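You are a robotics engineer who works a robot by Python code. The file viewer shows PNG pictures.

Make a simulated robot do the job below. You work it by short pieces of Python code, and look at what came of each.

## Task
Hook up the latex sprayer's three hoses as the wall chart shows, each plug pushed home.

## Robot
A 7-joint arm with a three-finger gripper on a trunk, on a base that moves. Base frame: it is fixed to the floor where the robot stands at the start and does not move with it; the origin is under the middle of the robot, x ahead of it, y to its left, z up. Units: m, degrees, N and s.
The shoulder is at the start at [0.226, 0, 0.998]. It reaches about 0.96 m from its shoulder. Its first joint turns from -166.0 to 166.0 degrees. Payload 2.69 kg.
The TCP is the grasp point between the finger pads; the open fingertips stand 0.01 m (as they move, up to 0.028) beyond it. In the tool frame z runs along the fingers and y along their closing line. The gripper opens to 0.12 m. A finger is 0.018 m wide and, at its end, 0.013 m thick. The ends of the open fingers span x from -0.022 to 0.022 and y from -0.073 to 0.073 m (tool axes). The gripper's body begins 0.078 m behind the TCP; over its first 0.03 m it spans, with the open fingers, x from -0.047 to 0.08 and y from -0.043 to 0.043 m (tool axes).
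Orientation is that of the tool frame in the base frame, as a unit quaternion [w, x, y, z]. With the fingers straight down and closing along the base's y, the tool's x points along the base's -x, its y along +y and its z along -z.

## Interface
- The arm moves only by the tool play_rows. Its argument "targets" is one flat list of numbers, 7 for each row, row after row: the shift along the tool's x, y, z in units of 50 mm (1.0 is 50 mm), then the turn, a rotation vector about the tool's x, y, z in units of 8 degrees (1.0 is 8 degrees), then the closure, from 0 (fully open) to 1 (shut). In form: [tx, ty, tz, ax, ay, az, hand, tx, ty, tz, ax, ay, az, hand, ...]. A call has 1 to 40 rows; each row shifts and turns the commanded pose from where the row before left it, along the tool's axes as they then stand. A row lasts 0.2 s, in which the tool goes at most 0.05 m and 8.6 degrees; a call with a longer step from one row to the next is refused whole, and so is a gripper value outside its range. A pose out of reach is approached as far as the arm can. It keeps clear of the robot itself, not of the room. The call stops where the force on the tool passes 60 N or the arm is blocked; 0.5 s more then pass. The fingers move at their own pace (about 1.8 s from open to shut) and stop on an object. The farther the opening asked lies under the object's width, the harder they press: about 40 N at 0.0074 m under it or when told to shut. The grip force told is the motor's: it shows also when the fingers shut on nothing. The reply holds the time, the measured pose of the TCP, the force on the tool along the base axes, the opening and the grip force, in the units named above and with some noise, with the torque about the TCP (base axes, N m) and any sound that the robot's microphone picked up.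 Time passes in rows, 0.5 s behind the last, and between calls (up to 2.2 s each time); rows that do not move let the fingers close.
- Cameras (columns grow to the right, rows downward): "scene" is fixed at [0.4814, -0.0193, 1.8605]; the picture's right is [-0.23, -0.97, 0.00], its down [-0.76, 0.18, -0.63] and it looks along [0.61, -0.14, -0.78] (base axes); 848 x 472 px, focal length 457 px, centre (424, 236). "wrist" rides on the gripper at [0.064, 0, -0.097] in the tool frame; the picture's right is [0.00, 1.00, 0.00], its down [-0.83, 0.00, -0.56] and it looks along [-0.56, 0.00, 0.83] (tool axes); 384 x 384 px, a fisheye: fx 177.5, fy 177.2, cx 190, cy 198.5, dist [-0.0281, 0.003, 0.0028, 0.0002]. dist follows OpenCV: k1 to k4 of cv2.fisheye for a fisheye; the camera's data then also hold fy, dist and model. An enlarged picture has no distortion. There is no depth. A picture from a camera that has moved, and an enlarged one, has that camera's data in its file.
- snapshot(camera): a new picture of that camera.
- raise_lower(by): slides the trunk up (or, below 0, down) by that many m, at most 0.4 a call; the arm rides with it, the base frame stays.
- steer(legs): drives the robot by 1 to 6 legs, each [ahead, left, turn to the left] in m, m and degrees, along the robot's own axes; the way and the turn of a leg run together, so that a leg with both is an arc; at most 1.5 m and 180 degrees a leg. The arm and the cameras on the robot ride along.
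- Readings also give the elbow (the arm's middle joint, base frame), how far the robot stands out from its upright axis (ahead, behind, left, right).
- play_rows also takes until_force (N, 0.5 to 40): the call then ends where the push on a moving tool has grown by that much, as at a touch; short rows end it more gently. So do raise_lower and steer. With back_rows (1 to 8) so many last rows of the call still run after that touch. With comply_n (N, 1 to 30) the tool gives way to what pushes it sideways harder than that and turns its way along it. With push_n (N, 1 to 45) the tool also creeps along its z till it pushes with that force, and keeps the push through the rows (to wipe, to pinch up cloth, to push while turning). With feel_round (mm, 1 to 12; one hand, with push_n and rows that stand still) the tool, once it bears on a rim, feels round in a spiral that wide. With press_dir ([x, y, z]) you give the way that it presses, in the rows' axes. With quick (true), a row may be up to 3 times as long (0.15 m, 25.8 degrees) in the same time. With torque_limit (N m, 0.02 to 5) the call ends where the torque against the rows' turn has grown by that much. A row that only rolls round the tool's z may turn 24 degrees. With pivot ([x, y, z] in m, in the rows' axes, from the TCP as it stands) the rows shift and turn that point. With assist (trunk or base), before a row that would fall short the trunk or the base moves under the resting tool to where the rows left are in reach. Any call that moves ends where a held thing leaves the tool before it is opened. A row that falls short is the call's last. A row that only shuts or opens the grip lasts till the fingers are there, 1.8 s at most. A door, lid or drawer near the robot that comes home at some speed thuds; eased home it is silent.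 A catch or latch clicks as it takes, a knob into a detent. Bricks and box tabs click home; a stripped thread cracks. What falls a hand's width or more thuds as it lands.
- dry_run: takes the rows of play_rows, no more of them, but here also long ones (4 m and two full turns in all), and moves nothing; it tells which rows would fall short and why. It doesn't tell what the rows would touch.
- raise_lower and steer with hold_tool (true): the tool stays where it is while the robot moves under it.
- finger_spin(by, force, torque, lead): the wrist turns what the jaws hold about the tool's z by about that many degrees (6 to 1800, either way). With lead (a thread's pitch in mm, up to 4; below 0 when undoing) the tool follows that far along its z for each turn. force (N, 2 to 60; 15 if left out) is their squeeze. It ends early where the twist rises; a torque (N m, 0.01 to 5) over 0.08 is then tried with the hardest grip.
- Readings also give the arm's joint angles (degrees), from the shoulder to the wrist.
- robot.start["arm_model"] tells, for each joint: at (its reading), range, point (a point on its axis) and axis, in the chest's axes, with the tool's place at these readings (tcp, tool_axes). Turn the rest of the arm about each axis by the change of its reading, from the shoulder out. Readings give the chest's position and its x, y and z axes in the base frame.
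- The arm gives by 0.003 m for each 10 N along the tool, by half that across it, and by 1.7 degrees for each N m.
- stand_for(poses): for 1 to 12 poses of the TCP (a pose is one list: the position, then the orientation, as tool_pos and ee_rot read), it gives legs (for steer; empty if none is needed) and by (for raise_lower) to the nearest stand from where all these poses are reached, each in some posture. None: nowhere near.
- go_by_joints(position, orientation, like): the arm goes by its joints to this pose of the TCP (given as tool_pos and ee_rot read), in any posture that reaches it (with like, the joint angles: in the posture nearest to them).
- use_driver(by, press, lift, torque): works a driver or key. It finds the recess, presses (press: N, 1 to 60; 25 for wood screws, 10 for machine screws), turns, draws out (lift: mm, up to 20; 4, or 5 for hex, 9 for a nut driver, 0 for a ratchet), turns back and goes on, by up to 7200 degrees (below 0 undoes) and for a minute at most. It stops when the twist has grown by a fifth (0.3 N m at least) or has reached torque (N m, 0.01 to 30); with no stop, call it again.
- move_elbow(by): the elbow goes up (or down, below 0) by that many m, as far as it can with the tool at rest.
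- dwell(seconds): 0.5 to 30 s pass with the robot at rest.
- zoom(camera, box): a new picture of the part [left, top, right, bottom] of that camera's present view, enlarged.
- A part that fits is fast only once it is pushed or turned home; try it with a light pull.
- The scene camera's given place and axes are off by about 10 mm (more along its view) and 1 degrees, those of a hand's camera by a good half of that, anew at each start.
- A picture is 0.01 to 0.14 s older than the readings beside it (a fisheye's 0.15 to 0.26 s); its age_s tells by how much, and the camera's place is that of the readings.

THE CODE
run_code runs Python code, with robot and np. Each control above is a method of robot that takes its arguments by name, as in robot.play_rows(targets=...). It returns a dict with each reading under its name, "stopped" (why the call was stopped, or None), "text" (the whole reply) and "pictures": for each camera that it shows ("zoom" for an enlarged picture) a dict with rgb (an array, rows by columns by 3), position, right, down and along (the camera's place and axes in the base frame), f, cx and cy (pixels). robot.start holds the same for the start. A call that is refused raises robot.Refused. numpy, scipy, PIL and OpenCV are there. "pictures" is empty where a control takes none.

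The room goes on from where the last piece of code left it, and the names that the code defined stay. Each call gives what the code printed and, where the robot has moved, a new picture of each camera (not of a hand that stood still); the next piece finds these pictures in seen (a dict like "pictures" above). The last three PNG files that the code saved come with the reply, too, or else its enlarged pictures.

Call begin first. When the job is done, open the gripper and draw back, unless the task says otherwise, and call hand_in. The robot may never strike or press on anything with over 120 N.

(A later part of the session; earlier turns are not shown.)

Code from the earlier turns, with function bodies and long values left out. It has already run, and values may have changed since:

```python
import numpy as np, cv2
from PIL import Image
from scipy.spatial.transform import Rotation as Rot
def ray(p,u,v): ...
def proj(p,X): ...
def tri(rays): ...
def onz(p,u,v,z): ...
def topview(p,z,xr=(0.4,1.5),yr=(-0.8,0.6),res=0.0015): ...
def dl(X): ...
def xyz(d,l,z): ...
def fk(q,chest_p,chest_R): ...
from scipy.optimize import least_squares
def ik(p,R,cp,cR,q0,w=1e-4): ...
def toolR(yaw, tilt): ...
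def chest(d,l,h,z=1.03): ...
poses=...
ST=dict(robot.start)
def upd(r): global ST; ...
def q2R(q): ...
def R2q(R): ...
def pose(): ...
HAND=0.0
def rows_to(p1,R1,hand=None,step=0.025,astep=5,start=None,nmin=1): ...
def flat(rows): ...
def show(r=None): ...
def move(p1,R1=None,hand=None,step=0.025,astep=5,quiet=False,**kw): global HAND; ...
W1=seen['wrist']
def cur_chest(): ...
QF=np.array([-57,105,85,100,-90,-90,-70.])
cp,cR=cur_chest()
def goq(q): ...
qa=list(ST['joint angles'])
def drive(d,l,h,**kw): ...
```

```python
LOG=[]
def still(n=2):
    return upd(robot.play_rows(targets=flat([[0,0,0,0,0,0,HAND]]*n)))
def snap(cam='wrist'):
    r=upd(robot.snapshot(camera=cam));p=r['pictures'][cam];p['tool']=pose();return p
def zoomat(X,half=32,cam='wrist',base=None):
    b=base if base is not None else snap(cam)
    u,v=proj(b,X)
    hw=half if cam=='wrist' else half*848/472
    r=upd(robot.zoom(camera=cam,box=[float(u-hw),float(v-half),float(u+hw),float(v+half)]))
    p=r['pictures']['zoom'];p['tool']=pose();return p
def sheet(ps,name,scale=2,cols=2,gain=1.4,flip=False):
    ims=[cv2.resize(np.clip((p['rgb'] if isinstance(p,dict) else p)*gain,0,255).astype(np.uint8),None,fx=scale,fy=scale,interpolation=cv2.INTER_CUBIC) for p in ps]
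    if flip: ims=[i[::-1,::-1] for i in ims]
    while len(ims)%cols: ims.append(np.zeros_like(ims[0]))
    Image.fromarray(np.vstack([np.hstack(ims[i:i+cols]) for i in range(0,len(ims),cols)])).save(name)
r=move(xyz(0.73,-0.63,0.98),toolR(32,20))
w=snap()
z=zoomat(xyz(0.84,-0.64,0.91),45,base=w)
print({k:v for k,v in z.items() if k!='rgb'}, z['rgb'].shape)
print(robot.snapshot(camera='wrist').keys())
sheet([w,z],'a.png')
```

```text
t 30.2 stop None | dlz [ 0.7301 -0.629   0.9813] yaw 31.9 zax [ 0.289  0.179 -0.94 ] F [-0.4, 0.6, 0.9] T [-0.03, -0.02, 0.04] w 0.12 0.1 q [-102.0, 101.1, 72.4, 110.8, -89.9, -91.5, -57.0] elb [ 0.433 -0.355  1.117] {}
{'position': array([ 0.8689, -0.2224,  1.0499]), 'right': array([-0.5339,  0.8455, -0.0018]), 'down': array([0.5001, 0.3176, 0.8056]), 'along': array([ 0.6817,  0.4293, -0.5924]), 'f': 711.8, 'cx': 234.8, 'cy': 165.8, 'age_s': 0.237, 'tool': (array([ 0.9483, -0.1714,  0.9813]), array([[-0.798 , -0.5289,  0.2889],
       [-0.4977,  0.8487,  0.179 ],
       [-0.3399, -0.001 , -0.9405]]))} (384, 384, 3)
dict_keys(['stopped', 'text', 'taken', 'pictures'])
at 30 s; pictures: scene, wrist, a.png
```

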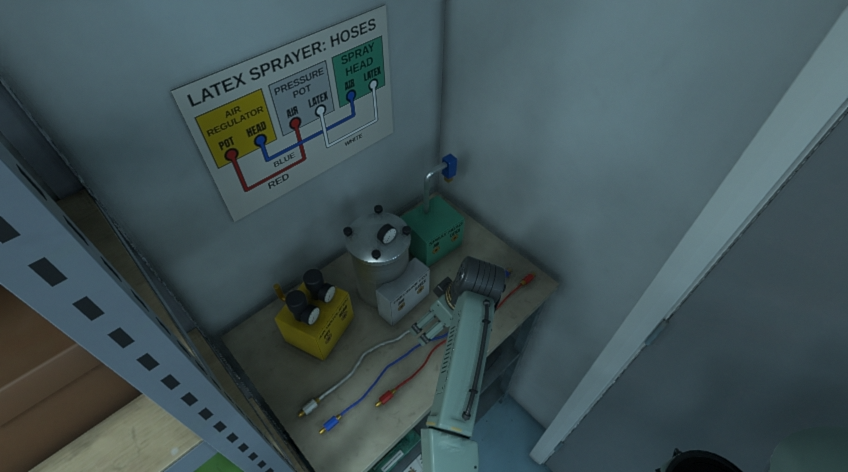

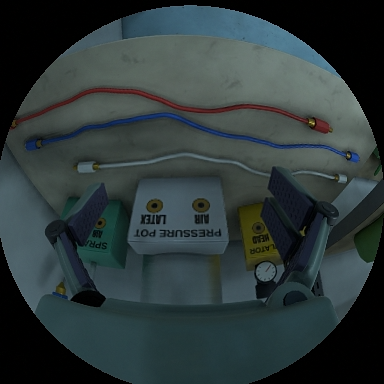

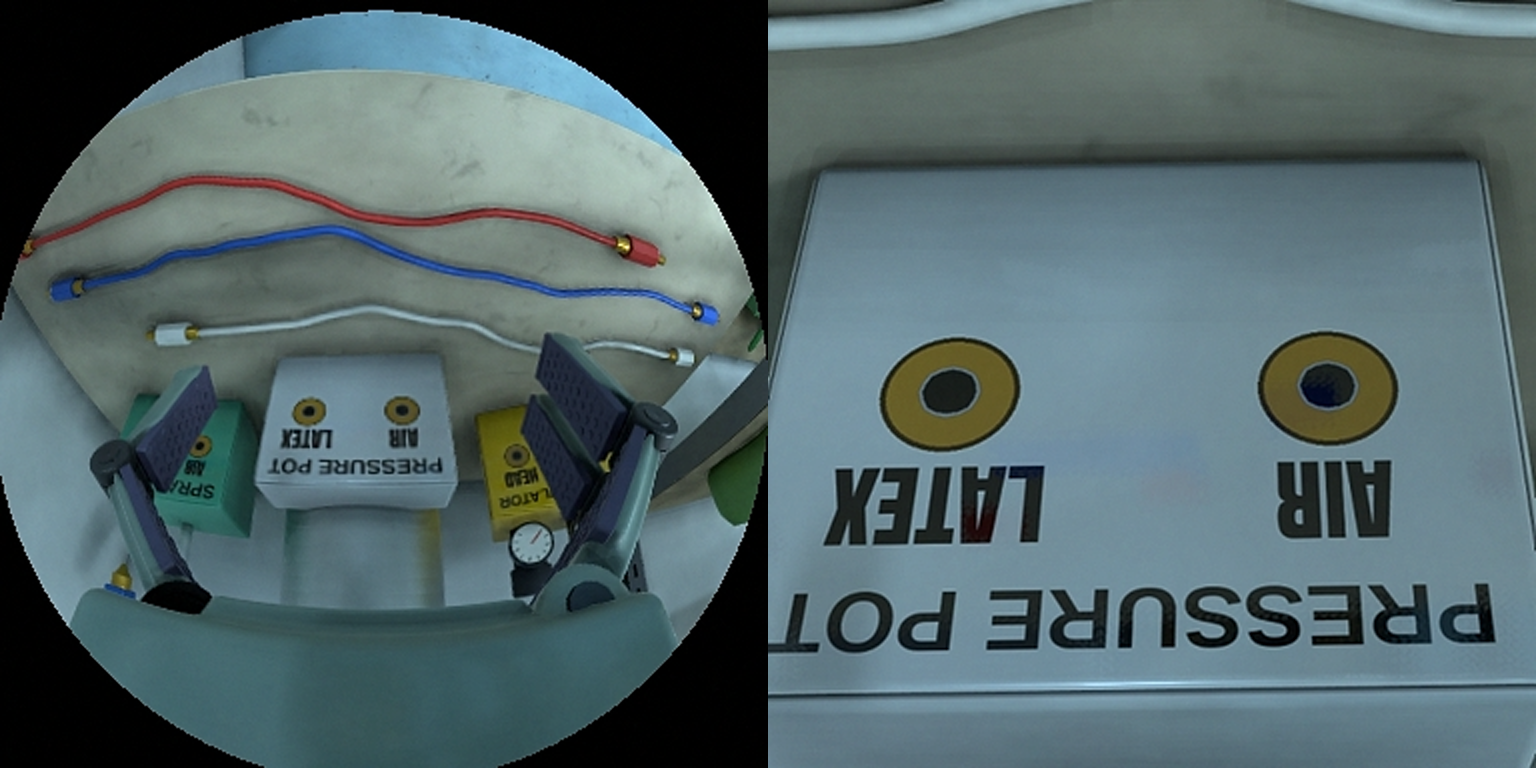

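```python
VIEWS=[]
SOCK0=dict(yP=xyz(.895,-.43,.912),yH=xyz(.915,-.496,.912),pA=xyz(.84,-.61,.912),pL=xyz(.84,-.675,.912),gA=xyz(.902,-.788,.912),gL=xyz(.896,-.85,.912))
def survey(p,R,names):
    r=move(p,R)
    if r['stopped']: raise Exception('stopped')
    still(2);w=snap();zs={}
    for n in names: zs[n]=zoomat(SOCK0[n],32,base=w)
    VIEWS.append((w,zs));return w,zs
w,zs=survey(xyz(0.73,-0.63,0.98),toolR(32,20),['pA','pL'])
w1,zs1=survey(xyz(0.76,-0.80,0.97),toolR(25,20),['gA','gL','pL','pA'])
w2,zs2=survey(xyz(0.77,-0.50,0.97),toolR(48,20),['yP','yH','pA','pL'])
sheet([w1,w2],'a.png');sheet(list(zs.values())+list(zs1.values())+list(zs2.values()),'b.png',1,4)
```

```text
t 30.6 stop None | dlz [ 0.7299 -0.6292  0.9807] yaw 31.9 zax [ 0.289  0.179 -0.94 ] F [0.4, -0.2, 0.2] T [-0.03, 0.0, 0.0] w 0.12 0.1 q [-102.0, 101.0, 72.5, 110.9, -89.8, -91.4, -57.1] elb [ 0.432 -0.354  1.115] {}
t 33.0 stop None | dlz [ 0.7603 -0.8017  0.9686] yaw 25.4 zax [ 0.314  0.149 -0.938] F [-0.1, -0.4, 0.6] T [0.02, -0.04, -0.02] w 0.12 0.1 q [-77.6, 103.2, 78.8, 99.9, -86.9, -89.5, -63.5] elb [ 0.525 -0.475  1.128] {}
t 36.4 stop None | dlz [ 0.7712 -0.4992  0.9714] yaw 47.8 zax [ 0.225  0.255 -0.94 ] F [0.1, 0.4, 0.6] T [0.0, 0.01, 0.02] w 0.12 0.1 q [-108.9, 100.9, 76.2, 100.2, -86.8, -90.2, -54.8] elb [ 0.401 -0.329  1.116] {}
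at 37 s; pictures: scene, wrist, a.png, b.png
```

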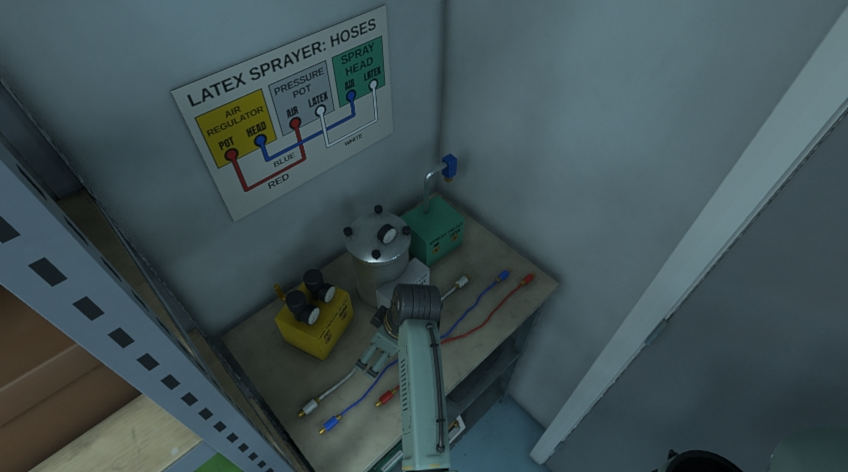

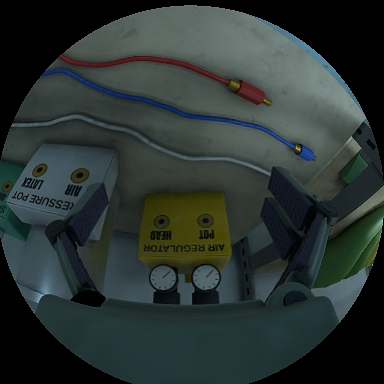

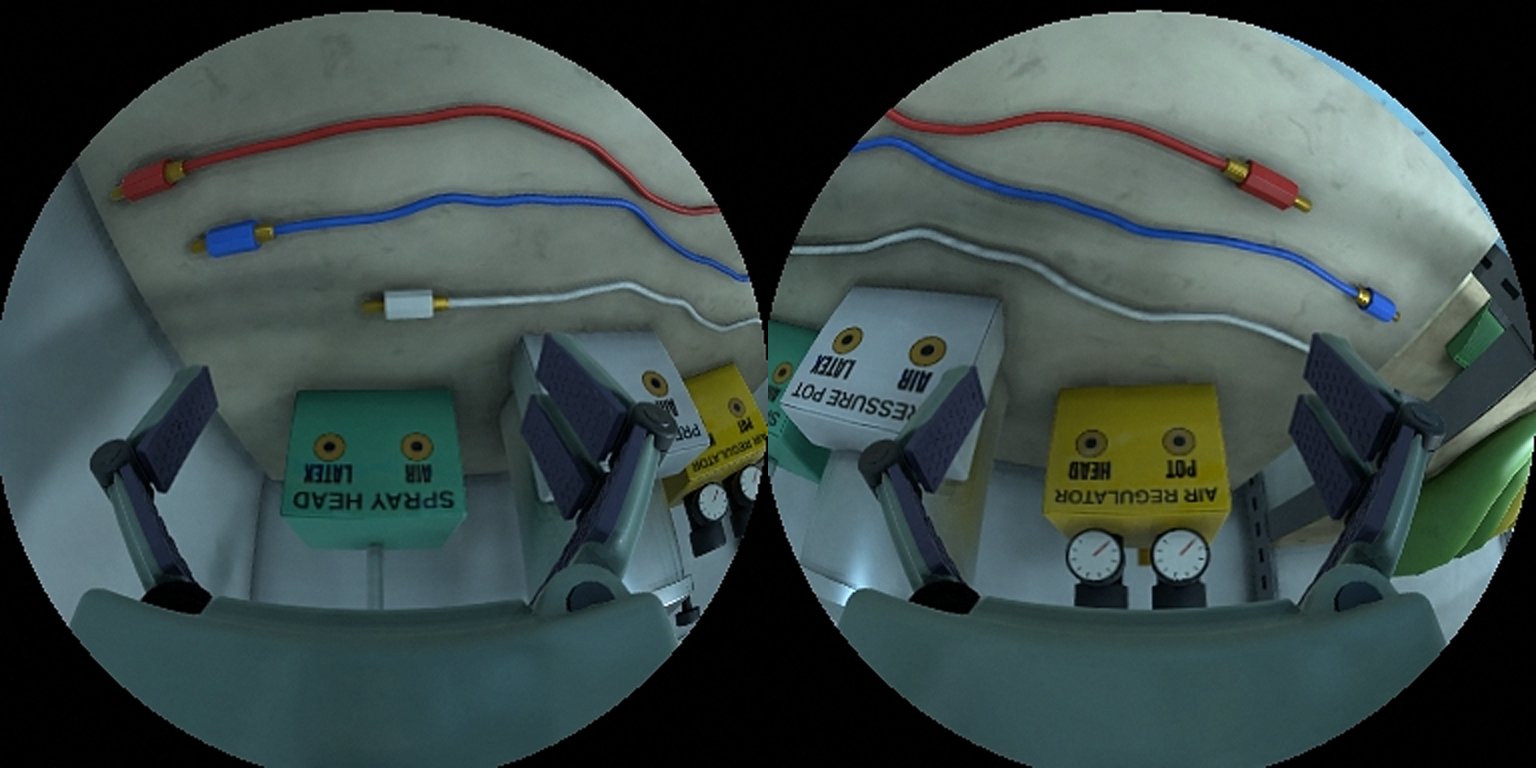

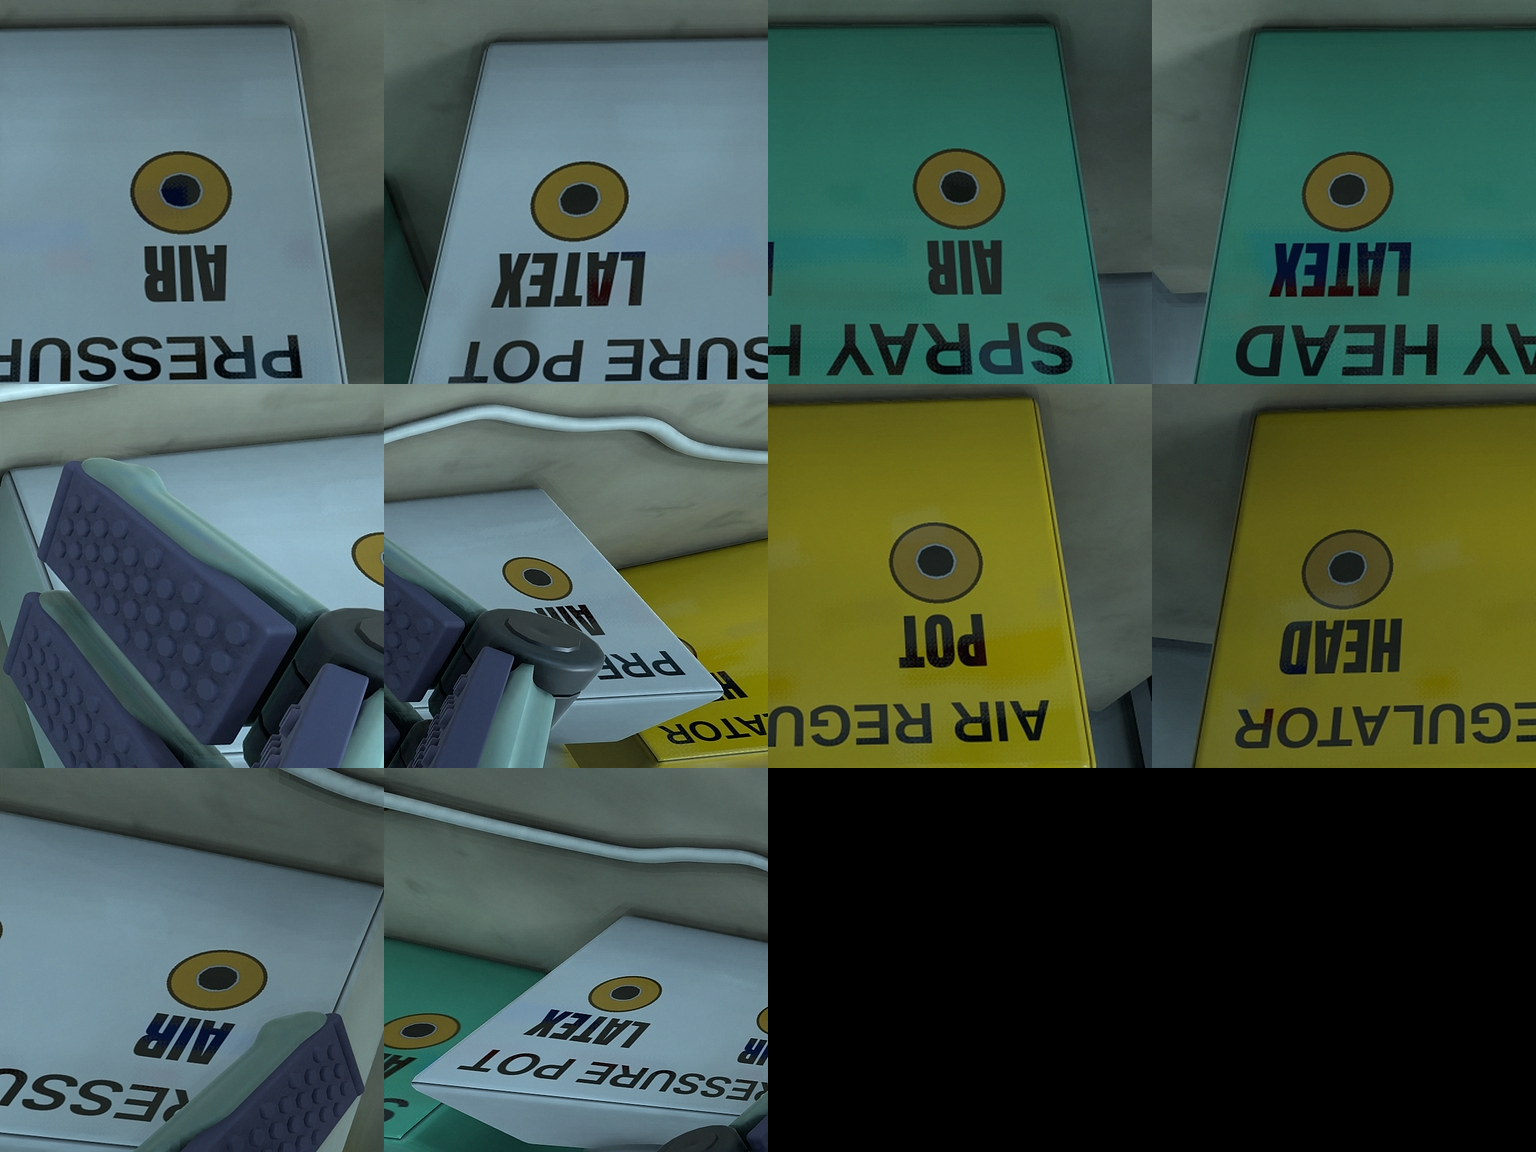

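```python
ALLS=list(SOCK0)
survey(xyz(0.79,-0.46,0.93),toolR(48,15),['yP','yH','pA'])
survey(xyz(0.74,-0.55,1.02),toolR(60,0),['yP','yH','pA','pL','gA'])
survey(xyz(0.74,-0.56,0.95),toolR(30,45),ALLS)
survey(xyz(0.76,-0.64,0.93),toolR(32,15),['yP','yH','pA','pL','gA','gL'])
survey(xyz(0.74,-0.72,0.96),toolR(65,20),ALLS)
survey(xyz(0.76,-0.72,1.0),toolR(-5,5),['pA','pL','gA','gL','yP'])
survey(xyz(0.80,-0.81,0.93),toolR(25,15),['gA','gL'])
survey(xyz(0.76,-0.77,0.95),toolR(15,45),['gA','gL','pL','pA'])
def holedet(z,X):
    g=z['rgb'].astype(np.float32);lum=cv2.GaussianBlur(g[...,0]*0.6+g[...,1]*0.4,(0,0),1.0)
    u0=proj(z,X);best=None
    for thr in (28,34,40,46):
        n,lab,st,ce=cv2.connectedComponentsWithStats((lum<thr).astype(np.uint8))
        for i in range(1,n):
            if not 150<st[i,4]<4000: continue
            m=(lab==i).astype(np.uint8);c=max(cv2.findContours(m,cv2.RETR_EXTERNAL,cv2.CHAIN_APPROX_NONE)[0],key=len)
            if len(c)<10: continue
            e=cv2.fitEllipse(c);a=np.pi*e[1][0]*e[1][1]/4
            if abs(st[i,4]/a-1.06)>0.12: continue
            ring=np.zeros_like(m);cv2.ellipse(ring,(e[0],(e[1][0]*1.8,e[1][1]*1.8),e[2]),1,2)
            col=g[ring>0];ok=((col[:,0]>col[:,2]*1.3)&(col[:,0]>col[:,1]*0.95)).mean()
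            if ok<0.9: continue
            dd=np.linalg.norm(np.array(e[0])-u0)
            if dd<70 and (best is None or dd<best[0]+3): best=(dd,np.array(e[0]),e)
    return best
ims=[];OBS=[]
for vi,(w,zs) in enumerate(VIEWS):
    for n,z in zs.items():
        b=holedet(z,SOCK0[n]);im=z['rgb'].copy()
        if b is not None:
            cv2.ellipse(im,b[2],(255,0,0),1);OBS.append((vi,n,z,b[1]))
        cv2.putText(im,'%d %s'%(vi,n),(100,120),0,0.7,(255,255,255),2);ims.append(im[96:288,96:288])
sheet(ims,'b.png',1,8);print(len(OBS))
```

```text
t 38.0 stop None | dlz [ 0.7894 -0.4611  0.9294] yaw 48.3 zax [ 0.179  0.191 -0.965] F [0.1, 0.1, 0.2] T [0.02, 0.02, -0.02] w 0.12 0.0 q [-107.7, 96.8, 79.3, 91.6, -86.3, -90.0, -47.3] elb [ 0.408 -0.328  1.09 ] {}
t 40.0 stop None | dlz [ 0.7416 -0.5493  1.0204] yaw 59.8 zax [-0.003  0.001 -1.   ] F [-1.1, -0.1, 0.2] T [-0.03, 0.0, 0.03] w 0.12 0.1 q [-98.5, 105.4, 73.9, 85.4, -104.8, -107.0, -65.9] elb [ 0.448 -0.373  1.143] {}
Traceback (most recent call last):
  File "code12", line 4, in <module>
    survey(xyz(0.74,-0.55,1.02),toolR(60,0),['yP','yH','pA','pL','gA'])
    ~~~~~~^^^^^^^^^^^^^^^^^^^^^^^^^^^^^^^^^^^^^^^^^^^^^^^^^^^^^^^^^^^^^
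  File "code11", line 8, in survey
    for n in names: zs[n]=zoomat(SOCK0[n],32,base=w)
                          ~~~~~~^^^^^^^^^^^^^^^^^^^^
  File "code10", line 11, in zoomat
    r=upd(robot.zoom(camera=cam,box=[float(u-hw),float(v-half),float(u+hw),float(v+half)]))
          ~~~~~~~~~~^^^^^^^^^^^^^^^^^^^^^^^^^^^^^^^^^^^^^^^^^^^^^^^^^^^^^^^^^^^^^^^^^^^^^^
Refused: -1.4356721213312653 is not a number from 0 to 384
at 41 s; pictures: scene, wrist, 060_zoom.png, 061_zoom.png, 062_zoom.png
```

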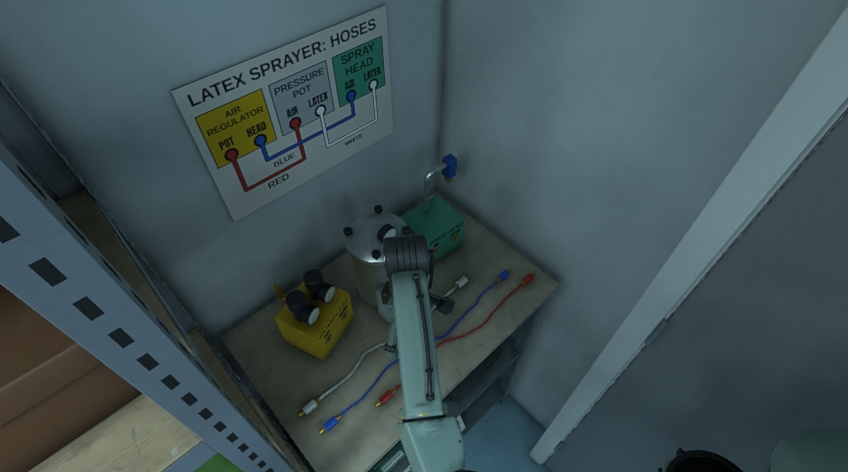

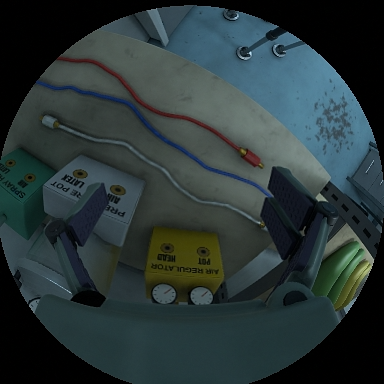

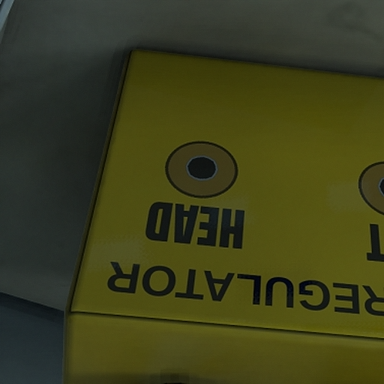

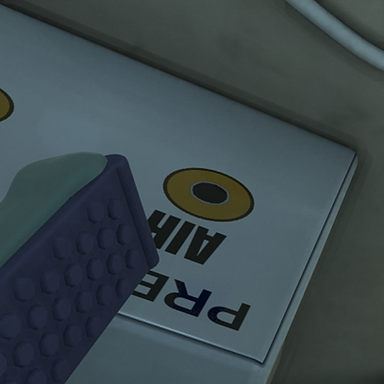

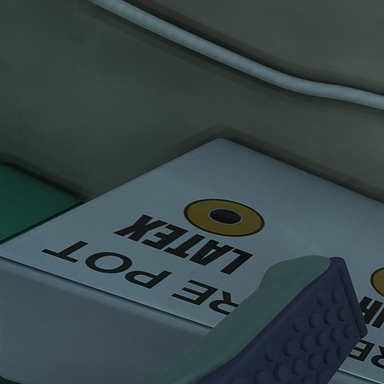

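```python
def survey(p,R,names):
    r=move(p,R)
    if r['stopped']: raise Exception('stopped')
    still(2);w=snap();zs={}
    for n in names:
        u=proj(w,SOCK0[n])
        if np.linalg.norm(u-[190,198])<150: zs[n]=zoomat(SOCK0[n],32,base=w)
    VIEWS.append((w,zs));return w,zs
survey(xyz(0.74,-0.55,1.02),toolR(60,0),ALLS)
survey(xyz(0.74,-0.56,0.95),toolR(30,45),ALLS)
survey(xyz(0.76,-0.64,0.93),toolR(32,15),ALLS)
survey(xyz(0.74,-0.72,0.96),toolR(65,20),ALLS)
survey(xyz(0.74,-0.72,1.0),toolR(-5,5),ALLS)
survey(xyz(0.79,-0.82,0.93),toolR(25,15),['gA','gL'])
survey(xyz(0.76,-0.77,0.95),toolR(15,45),['gA','gL','pL','pA'])
def holedet(z,X):
    g=z['rgb'].astype(np.float32);lum=cv2.GaussianBlur(g[...,0]*0.6+g[...,1]*0.4,(0,0),1.0)
    u0=proj(z,X);best=None
    for thr in (28,34,40,46):
        n,lab,st,ce=cv2.connectedComponentsWithStats((lum<thr).astype(np.uint8))
        for i in range(1,n):
            if not 150<st[i,4]<4000: continue
            m=(lab==i).astype(np.uint8);c=max(cv2.findContours(m,cv2.RETR_EXTERNAL,cv2.CHAIN_APPROX_NONE)[0],key=len)
            if len(c)<10: continue
            e=cv2.fitEllipse(c);a=np.pi*e[1][0]*e[1][1]/4
            if abs(st[i,4]/a-1.06)>0.12: continue
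            ring=np.zeros_like(m);cv2.ellipse(ring,(e[0],(e[1][0]*1.8,e[1][1]*1.8),e[2]),1,2)
            col=g[ring>0];ok=((col[:,0]>col[:,2]*1.3)&(col[:,0]>col[:,1]*0.95)).mean()
            if ok<0.9: continue
            dd=np.linalg.norm(np.array(e[0])-u0)
            if dd<70 and (best is None or dd<best[0]+3): best=(dd,np.array(e[0]),e)
    return best
ims=[];OBS=[]
for vi,(w,zs) in enumerate(VIEWS):
    for n,z in zs.items():
        b=holedet(z,SOCK0[n]);im=z['rgb'].copy()
        if b is not None:
            cv2.ellipse(im,b[2],(255,0,0),1);OBS.append((vi,n,z,b[1]))
        cv2.putText(im,'%d %s'%(vi,n),(100,120),0,0.7,(255,255,255),2);ims.append(im[96:288,96:288])
sheet(ims,'b.png',1,8);print(len(OBS))
```

```text
t 41.1 stop None | dlz [ 0.7382 -0.5504  1.0196] yaw 60.3 zax [-0.003  0.005 -1.   ] F [0.2, -0.2, -0.2] T [0.02, 0.0, 0.03] w 0.12 0.1 q [-98.9, 105.4, 73.8, 86.3, -104.7, -106.8, -66.8] elb [ 0.445 -0.372  1.146] {}
t 44.6 stop None | dlz [ 0.7407 -0.5589  0.9513] yaw 29.9 zax [ 0.615  0.347 -0.708] F [0.1, 0.6, 0.0] T [-0.02, -0.02, 0.02] w 0.12 0.0 q [-119.6, 88.5, 74.8, 128.1, -62.4, -75.5, -54.9] elb [ 0.345 -0.292  1.036] {}
t 47.7 stop None | dlz [ 0.7604 -0.6404  0.9298] yaw 32.1 zax [ 0.217  0.135 -0.967] F [1.3, -0.6, 0.1] T [-0.01, 0.03, 0.01] w 0.12 0.0 q [-95.5, 95.2, 76.6, 103.4, -86.1, -93.3, -54.7] elb [ 0.469 -0.375  1.078] {}
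t 50.7 stop None | dlz [ 0.7384 -0.7219  0.9605] yaw 64.9 zax [ 0.143  0.311 -0.94 ] F [0.4, 0.1, -0.3] T [-0.02, 0.01, -0.03] w 0.12 0.1 q [-82.6, 105.2, 80.6, 103.6, -87.3, -99.4, -100.1] elb [ 0.51  -0.449  1.14 ] {}
t 54.6 stop None | dlz [ 0.7411 -0.719   0.9993] yaw -4.9 zax [ 0.084 -0.006 -0.996] F [-0.5, 1.2, -0.4] T [0.01, 0.01, 0.03] w 0.12 0.0 q [-84.0, 103.5, 74.0, 91.6, -102.5, -100.6, -20.9] elb [ 0.505 -0.44   1.132] {}
t 57.1 stop None | dlz [ 0.7889 -0.8213  0.9306] yaw 24.8 zax [ 0.237  0.105 -0.966] F [-0.7, -0.1, 0.5] T [-0.01, -0.03, 0.01] w 0.12 0.0 q [-71.5, 101.4, 83.9, 89.9, -88.7, -88.1, -58.9] elb [ 0.545 -0.507  1.112] {}
t 59.3 stop None | dlz [ 0.76   -0.7695  0.9503] yaw 15.0 zax [ 0.682  0.183 -0.708] F [0.7, -0.3, 0.0] T [0.01, -0.02, 0.01] w 0.12 0.0 q [-94.0, 100.0, 82.7, 122.9, -61.8, -69.5, -67.0] elb [ 0.474 -0.389  1.107] {}
36
at 60 s; pictures: scene, wrist, b.png
```

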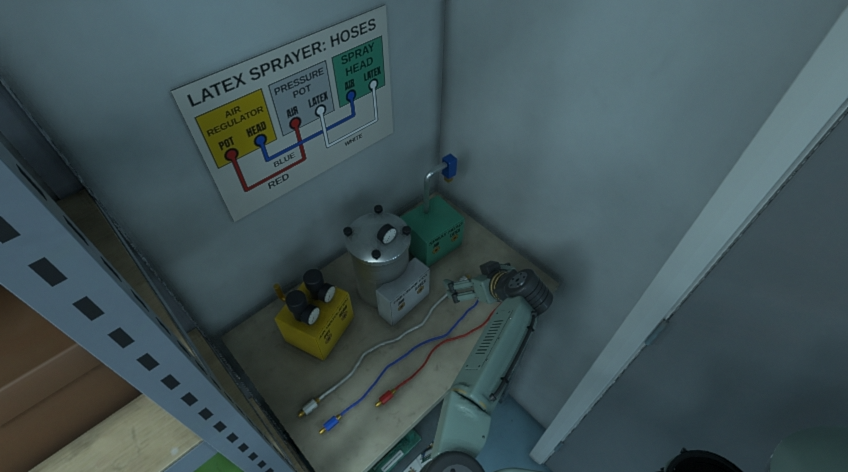

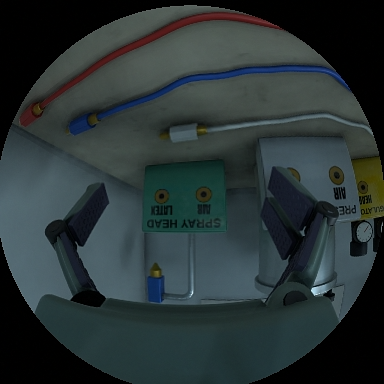

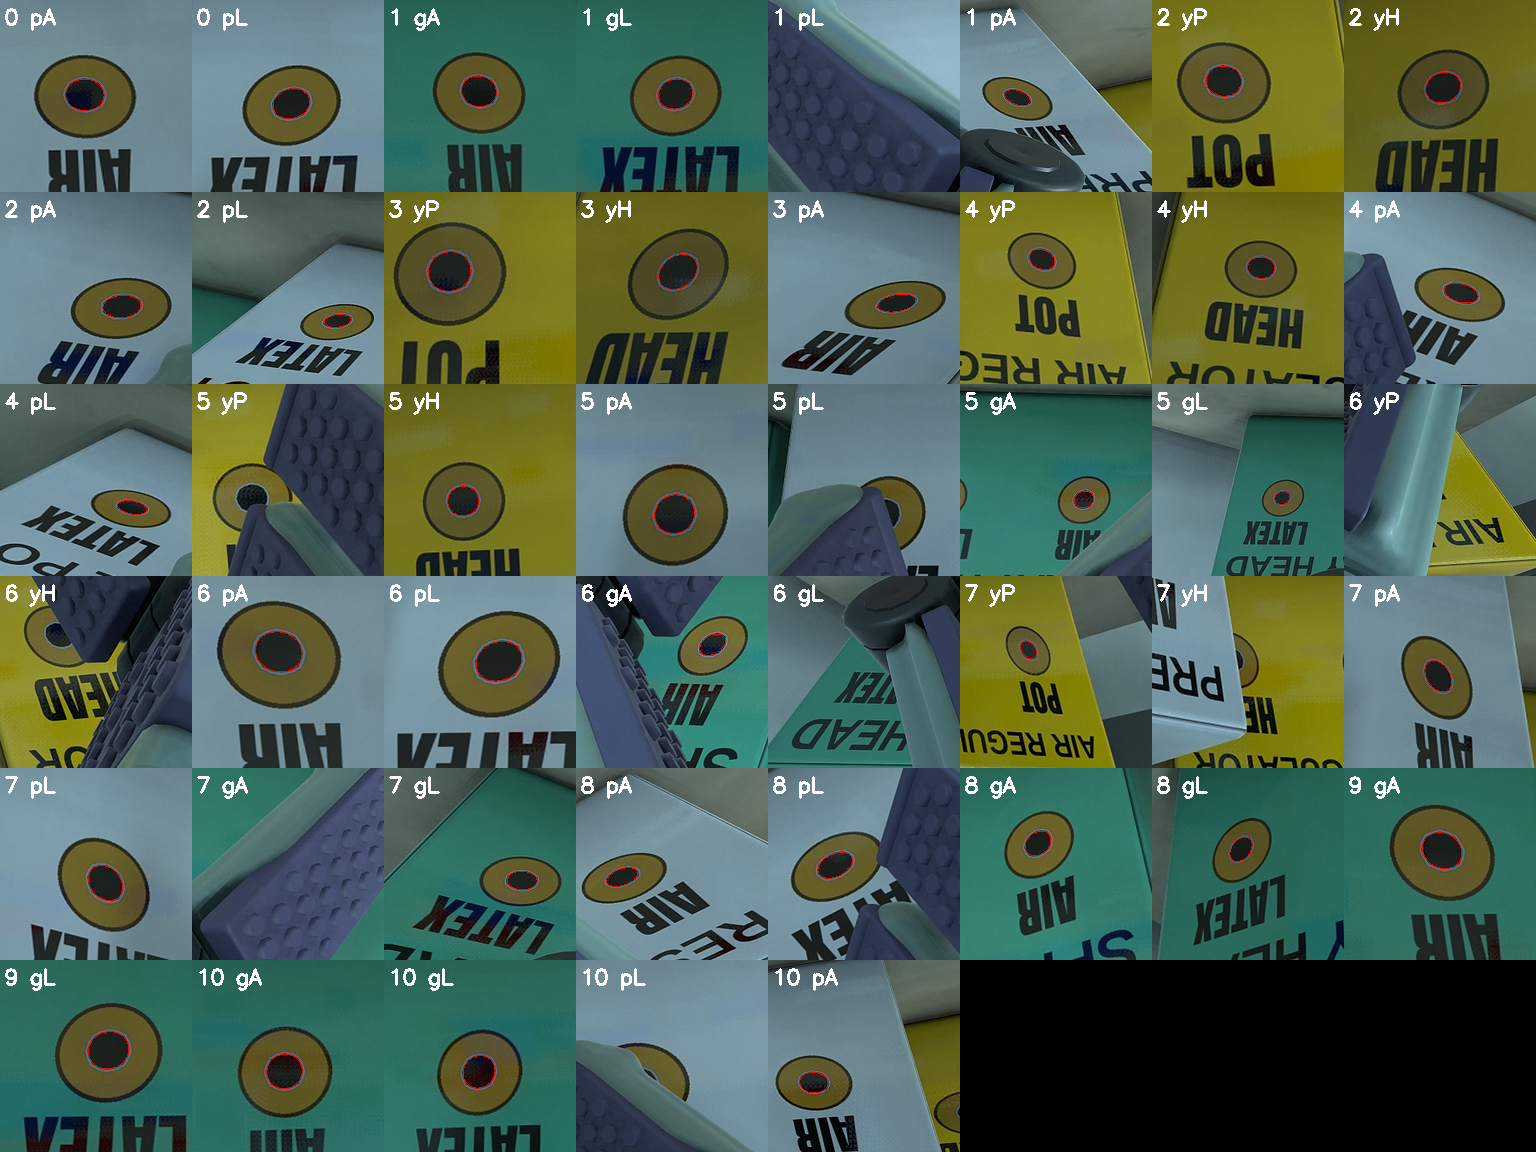

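```python
def corr(p,c):
    if 'tool' not in p: return p
    Rt=p['tool'][1];dR=Rot.from_rotvec(Rt@c[3:6]).as_matrix()
    q=dict(p);q['position']=p['position']+Rt@c[:3]
    for k in('right','down','along'): q[k]=dR@p[k]
    return q
def res(x,useC=True):
    c=x[:6]*useC;P=dict(zip(ALLS,x[6:].reshape(-1,3)));out=[]
    for vi,n,z,u in OBS:
        q=corr(z,c);o,d=ray(q,*u);out+=list(np.cross(P[n]-o,d))
    return np.r_[out,x[:3]*0.05,x[3:6]*0.03]
x0=np.r_[np.zeros(6),np.concatenate([SOCK0[n] for n in ALLS])]
for useC in(False,True):
    s=least_squares(res,x0,args=(useC,));e=np.linalg.norm(s.fun[:-6].reshape(-1,3),axis=1)
    print('rms mm',np.sqrt((e**2).mean())*1e3,'max',e.max()*1e3,s.x[:3],np.degrees(s.x[3:6]))
    for n,P in zip(ALLS,s.x[6:].reshape(-1,3)): print(n,P,dl(P))
CAL=s.x[:6];SOCK=dict(zip(ALLS,s.x[6:].reshape(-1,3)))
print(np.sqrt(np.diag(np.linalg.inv(s.jac.T@s.jac)))[:9]*np.sqrt((e**2).mean()/2))
for a,b in(('yP','yH'),('pA','pL'),('gA','gL')):
    v=SOCK[a]-SOCK[b];print(a,np.linalg.norm(v),np.degrees(np.arctan2(v[1],v[0]))-90)
for w,zs in VIEWS[:4]:
    p,R=w['tool'];print(R.T@(w['position']-p),R.T@w['along'],R.T@w['right'])
print([(o[0],o[1],round(x*1e3,2)) for o,x in zip(OBS,e)])
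```

```text
rms mm 1.963039560865833 max 3.8007537834892107 [0. 0. 0.] [0. 0. 0.]
yP [0.9875 0.0725 0.9163] [ 0.8876 -0.4387  0.9163]
yH [1.0332 0.0288 0.9192] [ 0.9048 -0.4996  0.9192]
pA [ 1.0299 -0.1028  0.9161] [ 0.8352 -0.6113  0.9161]
pL [ 1.0644 -0.1561  0.9164] [ 0.8379 -0.6747  0.9164]
gA [ 1.1689 -0.223   0.9177] [ 0.894  -0.7854  0.9177]
gL [ 1.1939 -0.2802  0.92  ] [ 0.8865 -0.8474  0.92  ]
rms mm 1.0366699166768734 max 2.6216742942915605 [-0.0003  0.0015 -0.0037] [-0.8964  0.7276 -0.0796]
yP [0.9813 0.0721 0.9181] [ 0.8821 -0.4359  0.9181]
yH [1.0272 0.0297 0.9198] [ 0.9001 -0.4958  0.9198]
pA [ 1.025  -0.1006  0.918 ] [ 0.8321 -0.6069  0.918 ]
pL [ 1.0607 -0.1537  0.9169] [ 0.8359 -0.6708  0.9169]
gA [ 1.168  -0.2184  0.9165] [ 0.8955 -0.781   0.9165]
gL [ 1.1959 -0.276   0.917 ] [ 0.8903 -0.8448  0.917 ]
[0.0008 0.0009 0.0009 0.0026 0.003  0.0021 0.0011 0.0012 0.0013]
yP 0.06251919753604765 47.229650679914045
pA 0.06398818911588726 33.91620335485064
gA 0.06408451728567026 25.849429086607415
[ 0.0647 -0.0018 -0.0953] [-0.5563  0.0042  0.8309] [ 0.0058  1.     -0.0011]
[ 0.0646 -0.0005 -0.0963] [-0.5557  0.0021  0.8314] [0.0053 1.     0.001 ]
[ 0.066   0.0002 -0.0975] [-0.5558  0.0037  0.8313] [0.0067 0.9999 0.0001]
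[ 0.0639 -0.0015 -0.097 ] [-0.5556  0.0062  0.8314] [ 0.0076  1.     -0.0023]
[(0, 'pA', np.float64(1.15)), (0, 'pL', np.float64(0.81)), (1, 'gA', np.float64(0.65)), (1, 'gL', np.float64(0.94)), (1, 'pA', np.float64(0.38)), (2, 'yP', np.float64(1.08)), (2, 'yH', np.float64(0.72)), (2, 'pA', np.float64(0.63)), (2, 'pL', np.float64(0.44)), (3, 'yP', np.float64(0.84)), (3, 'yH', np.float64(0.37)), (3, 'pA', np.float64(0.96)), (4, 'yP', np.float64(0.58)), (4, 'yH', np.float64(0.92)), (4, 'pA', np.float64(0.5)), (4, 'pL', np.float64(0.29)), (5, 'yH', np.float64(1.08)), (5, 'pA', np.float64(1.41)), (5, 'gA', np.float64(1.49)), (5, 'gL', np.float64(1.02)), (6, 'pA', np.float64(1.67)), (6, 'pL', np.float64(1.64)), (6, 'gA', np.float64(2.62)), (7, 'yP', np.float64(0.89)), (7, 'pA', np.float64(1.04)), (7, 'pL', np.float64(1.47)), (7, 'gL', np.float64(0.86)), (8, 'pA', np.float64(0.93)), (8, 'pL', np.float64(0.88)), (8, 'gA', np.float64(0.51)), (8, 'gL', np.float64(0.4)), (9, 'gA', np.float64(1.21)), (9, 'gL', np.float64(0.87)), (10, 'gA', np.float64(0.41)), (10, 'gL', np.float64(1.18)), (10, 'pA', np.float64(0.55))]
at 60 s; pictures: none, as the robot has not moved
```

```python
for i in range(6):
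    r=upd(robot.dwell(seconds=0.5));w=snap();z=zoomat(SOCK['gA'],32,base=w);b=holedet(z,SOCK['gA'])
    o,d=ray(z,*b[1]);Rc=np.stack([z['right'],z['down'],z['along']])
    print(r['tool_pos'],r['ee_rot'],r['joint angles'],r['chest position'],w['position'],z['position'],w['along'],Rc@d)
print(r['text'])
print(robot.snapshot(camera='wrist')['text'])
```

```text
[1.0456, -0.2774, 0.9501] [0.378, -0.122, 0.916, 0.05] [-93.9, 100.0, 82.7, 122.8, -62.0, -69.6, -66.9] [0.4063, -0.4086, 1.038] [ 0.9362 -0.3078  0.9726] [ 0.9362 -0.3078  0.9726] [ 0.9456  0.2588 -0.1972] [ 0.0769 -0.0223  0.9968]
[1.0456, -0.2774, 0.9501] [0.378, -0.122, 0.916, 0.05] [-93.9, 100.0, 82.7, 122.8, -62.0, -69.6, -66.9] [0.4063, -0.4086, 1.038] [ 0.9362 -0.3079  0.9726] [ 0.9362 -0.3079  0.9726] [ 0.9456  0.2587 -0.1972] [ 0.0768 -0.022   0.9968]
[1.0456, -0.2774, 0.9501] [0.378, -0.122, 0.916, 0.05] [-93.9, 100.0, 82.7, 122.8, -62.0, -69.6, -66.9] [0.4063, -0.4086, 1.038] [ 0.9362 -0.3079  0.9726] [ 0.9362 -0.3079  0.9726] [ 0.9456  0.2587 -0.1972] [ 0.0769 -0.022   0.9968]
[1.0456, -0.2774, 0.9501] [0.378, -0.122, 0.916, 0.05] [-93.9, 100.0, 82.7, 122.8, -62.0, -69.6, -66.9] [0.4063, -0.4086, 1.038] [ 0.9362 -0.3079  0.9726] [ 0.9362 -0.3079  0.9726] [ 0.9456  0.2587 -0.1972] [ 0.0769 -0.022   0.9968]
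[1.0456, -0.2774, 0.9501] [0.378, -0.122, 0.916, 0.05] [-93.9, 100.0, 82.7, 122.8, -62.0, -69.6, -66.9] [0.4063, -0.4086, 1.038] [ 0.9362 -0.3079  0.9726] [ 0.9362 -0.3079  0.9726] [ 0.9456  0.2587 -0.1972] [ 0.0769 -0.022   0.9968]
[1.0456, -0.2774, 0.9501] [0.378, -0.122, 0.916, 0.05] [-93.9, 100.0, 82.7, 122.8, -62.0, -69.6, -66.9] [0.4063, -0.4086, 1.038] [ 0.9362 -0.3079  0.9726] [ 0.9362 -0.3079  0.9726] [ 0.9457  0.2587 -0.1972] [ 0.0769 -0.022   0.9969]
clock: 62.9
tool_pos: [1.0456, -0.2774, 0.9501]
ee_rot: [0.378, -0.122, 0.916, 0.05]
force: [0.0, -0.8, 0.0]
mean force: [-0.14, 0.05, -0.19]
torque: [-0.02, -0.02, 0.01]
gripper_width: 0.12
grasp_force: 0.0
joint angles: [-93.9, 100.0, 82.7, 122.8, -62.0, -69.6, -66.9]
elbow: [0.6059, -0.0951, 1.1073]
trunk travel left (down, up): [-0.616, -0.002]
robot x, y, heading: [0.2865, -0.3779, -14.5]
stands out: [0.758, 0.306, 0.427, 0.306]
chest position: [0.4063, -0.4086, 1.038]
chest axes: [[0.9669, -0.2552, 0.0], [0.2552, 0.9669, 0.0], [0.0, 0.0, 1.0]]
taken
at 63 s; pictures: scene, wrist, 129_zoom.png, 132_zoom.png, 135_zoom.png
```

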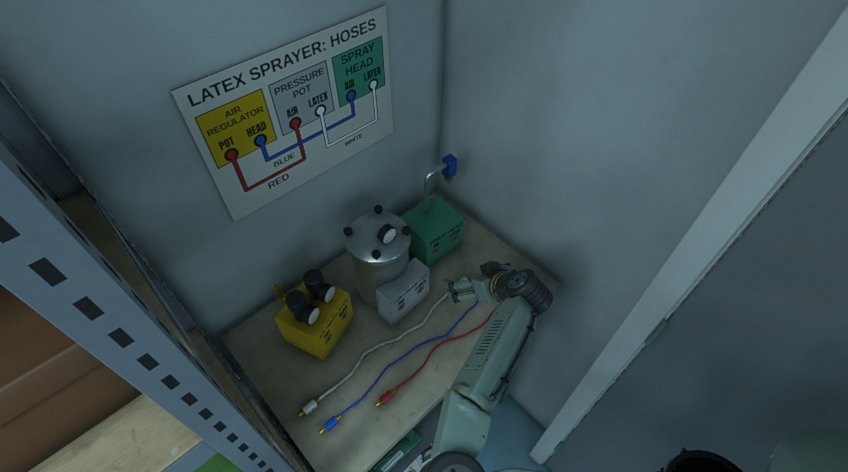

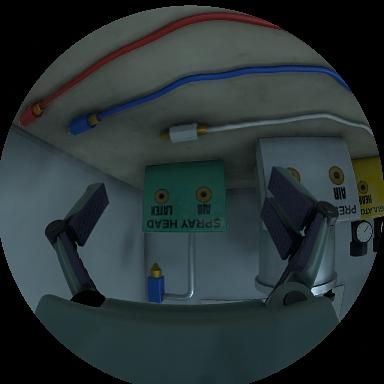

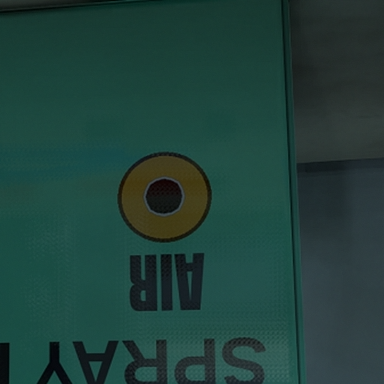

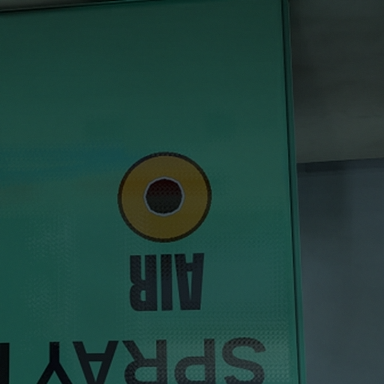

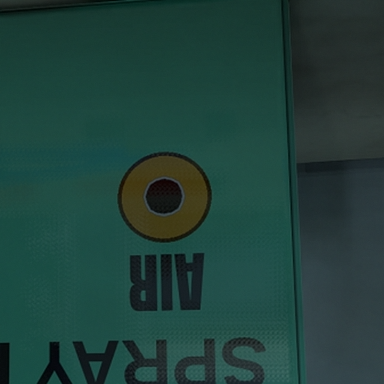

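```python
for w,zs in VIEWS:
    p,R=w['tool'];z=list(zs.values())[0];print(R.T@(w['position']-p),R.T@w['along'],R.T@w['right'],z['position']-w['position'])
NP=np.array([0.064,0,-0.097]);NR=np.array([[0,1,0],[-0.8309,0,-0.5564],[-0.5564,0,0.8309]])
def camdir(z,w,u):
    o,d=ray(z,*u);return np.stack([w['right'],w['down'],w['along']])@d
def res2(x):
    P=dict(zip(ALLS,x[6:].reshape(-1,3)));out=[];dR=Rot.from_rotvec(x[3:6]).as_matrix()
    for vi,n,z,u in OBS:
        w=VIEWS[vi][0];p,R=w['tool'];d=R@dR@NR.T@camdir(z,w,u);o=p+R@(NP+x[:3]);out+=list(np.cross(P[n]-o,d))
    return np.r_[out,x[:3]*0.05,x[3:6]*0.03]
s=least_squares(res2,x0);e=np.linalg.norm(s.fun[:-6].reshape(-1,3),axis=1)
print('rms mm',np.sqrt((e**2).mean())*1e3,'max',e.max()*1e3,s.x[:3],np.degrees(s.x[3:6]))
for n,P in zip(ALLS,s.x[6:].reshape(-1,3)): print(n,P,dl(P))
```

```text
[ 0.0647 -0.0018 -0.0953] [-0.5563  0.0042  0.8309] [ 0.0058  1.     -0.0011] [0. 0. 0.]
[ 0.0646 -0.0005 -0.0963] [-0.5557  0.0021  0.8314] [0.0053 1.     0.001 ] [0. 0. 0.]
[ 0.066   0.0002 -0.0975] [-0.5558  0.0037  0.8313] [0.0067 0.9999 0.0001] [0. 0. 0.]
[ 0.0639 -0.0015 -0.097 ] [-0.5556  0.0062  0.8314] [ 0.0076  1.     -0.0023] [0. 0. 0.]
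[ 0.0645  0.0002 -0.0973] [-0.5558  0.0036  0.8313] [ 0.0046  1.0001 -0.0013] [0. 0. 0.]
[ 0.0646 -0.0006 -0.0976] [-0.5578  0.004   0.8299] [ 0.005   1.     -0.0015] [0. 0. 0.]
[ 0.065  -0.0012 -0.0964] [-0.5558  0.0028  0.8314] [ 0.0036  1.0001 -0.0008] [0. 0. 0.]
[ 0.0624  0.0003 -0.0969] [-0.5562  0.0025  0.8311] [ 0.0022  1.0001 -0.0015] [0. 0. 0.]
[ 0.0651 -0.0017 -0.0965] [-0.5556  0.0013  0.8314] [0.0033 1.     0.0005] [0. 0. 0.]
[ 0.0659  0.0006 -0.0967] [-0.5578  0.0045  0.8299] [ 0.0057  1.0001 -0.0016] [0. 0. 0.]
[ 0.0646 -0.0008 -0.0961] [-0.5563  0.0023  0.8311] [ 0.0025  1.     -0.0012] [0. 0. 0.]
rms mm 0.79147432478745 max 2.4728897439642057 [-0.0001 -0.001  -0.0024] [-0.843   0.4717 -0.2629]
yP [0.9846 0.0715 0.9178] [ 0.8847 -0.4381  0.9178]
yH [1.0315 0.0295 0.919 ] [ 0.9038 -0.4981  0.919 ]
pA [ 1.0274 -0.1014  0.9179] [ 0.8338 -0.6089  0.9179]
pL [ 1.064  -0.1542  0.9163] [ 0.8385 -0.6728  0.9163]
gA [ 1.1716 -0.2197  0.9165] [ 0.898  -0.7839  0.9165]
gL [ 1.1991 -0.2779  0.917 ] [ 0.8921 -0.848   0.917 ]
at 63 s; pictures: none, as the robot has not moved
```

```python
CAL2=s.x[:6].copy();SOCK=dict(zip(ALLS,s.x[6:].reshape(-1,3)))
def fixcam(p,w=None):
    # picture with the calibrated wrist pose; w = the plain wrist picture taken at the same pose
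    w=w or p;tp,R=w['tool'];Rg=np.stack([w['right'],w['down'],w['along']],1)
    Rn=R@Rot.from_rotvec(CAL2[3:6]).as_matrix()@NR.T;M=Rn@np.linalg.inv(Rg)
    q=dict(p);q['position']=tp+R@(NP+CAL2[:3])
    for k in('right','down','along'): q[k]=M@p[k]
    return q
def look(pts,half=32,settle=True):
    if settle: upd(robot.dwell(seconds=0.5))
    w=snap();wf=fixcam(w);return wf,[fixcam(zoomat(X,half,base=wf),w) for X in pts]
move(xyz(0.73,-0.79,1.0),toolR(10,15),hand=0.6)
move(xyz(0.74,-0.82,0.98),toolR(-60,15))
PL=dict(wR=xyz(.80,-.784,.868),bR=xyz(.742,-.875,.868),rR=xyz(.691,-.914,.868))
wA,zA=look(list(PL.values()))
sz=zoomat(pose()[0]+[0,0,0.08],60,'scene')
sheet([wA]+zA,'a.png',2,2);sheet([sz],'b.png',1.5,1)
```

```text
t 64.7 stop None | dlz [ 0.7288 -0.7899  0.9988] yaw 9.9 zax [ 0.257  0.044 -0.965] F [0.5, -0.2, -0.5] T [-0.02, 0.0, -0.04] w 0.0477 0.0 q [-81.7, 107.2, 76.1, 100.5, -98.8, -89.5, -46.4] elb [ 0.508 -0.453  1.152] {}
t 68.0 stop None | dlz [ 0.7406 -0.8211  0.98  ] yaw -60.2 zax [ 0.13  -0.218 -0.967] F [0.5, -1.0, -0.8] T [0.04, 0.0, -0.05] w 0.0477 0.1 q [-75.0, 97.8, 72.5, 87.3, -104.6, -94.8, 29.5] elb [ 0.542 -0.484  1.093] {}
at 68 s; pictures: scene, wrist, a.png, b.png
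```

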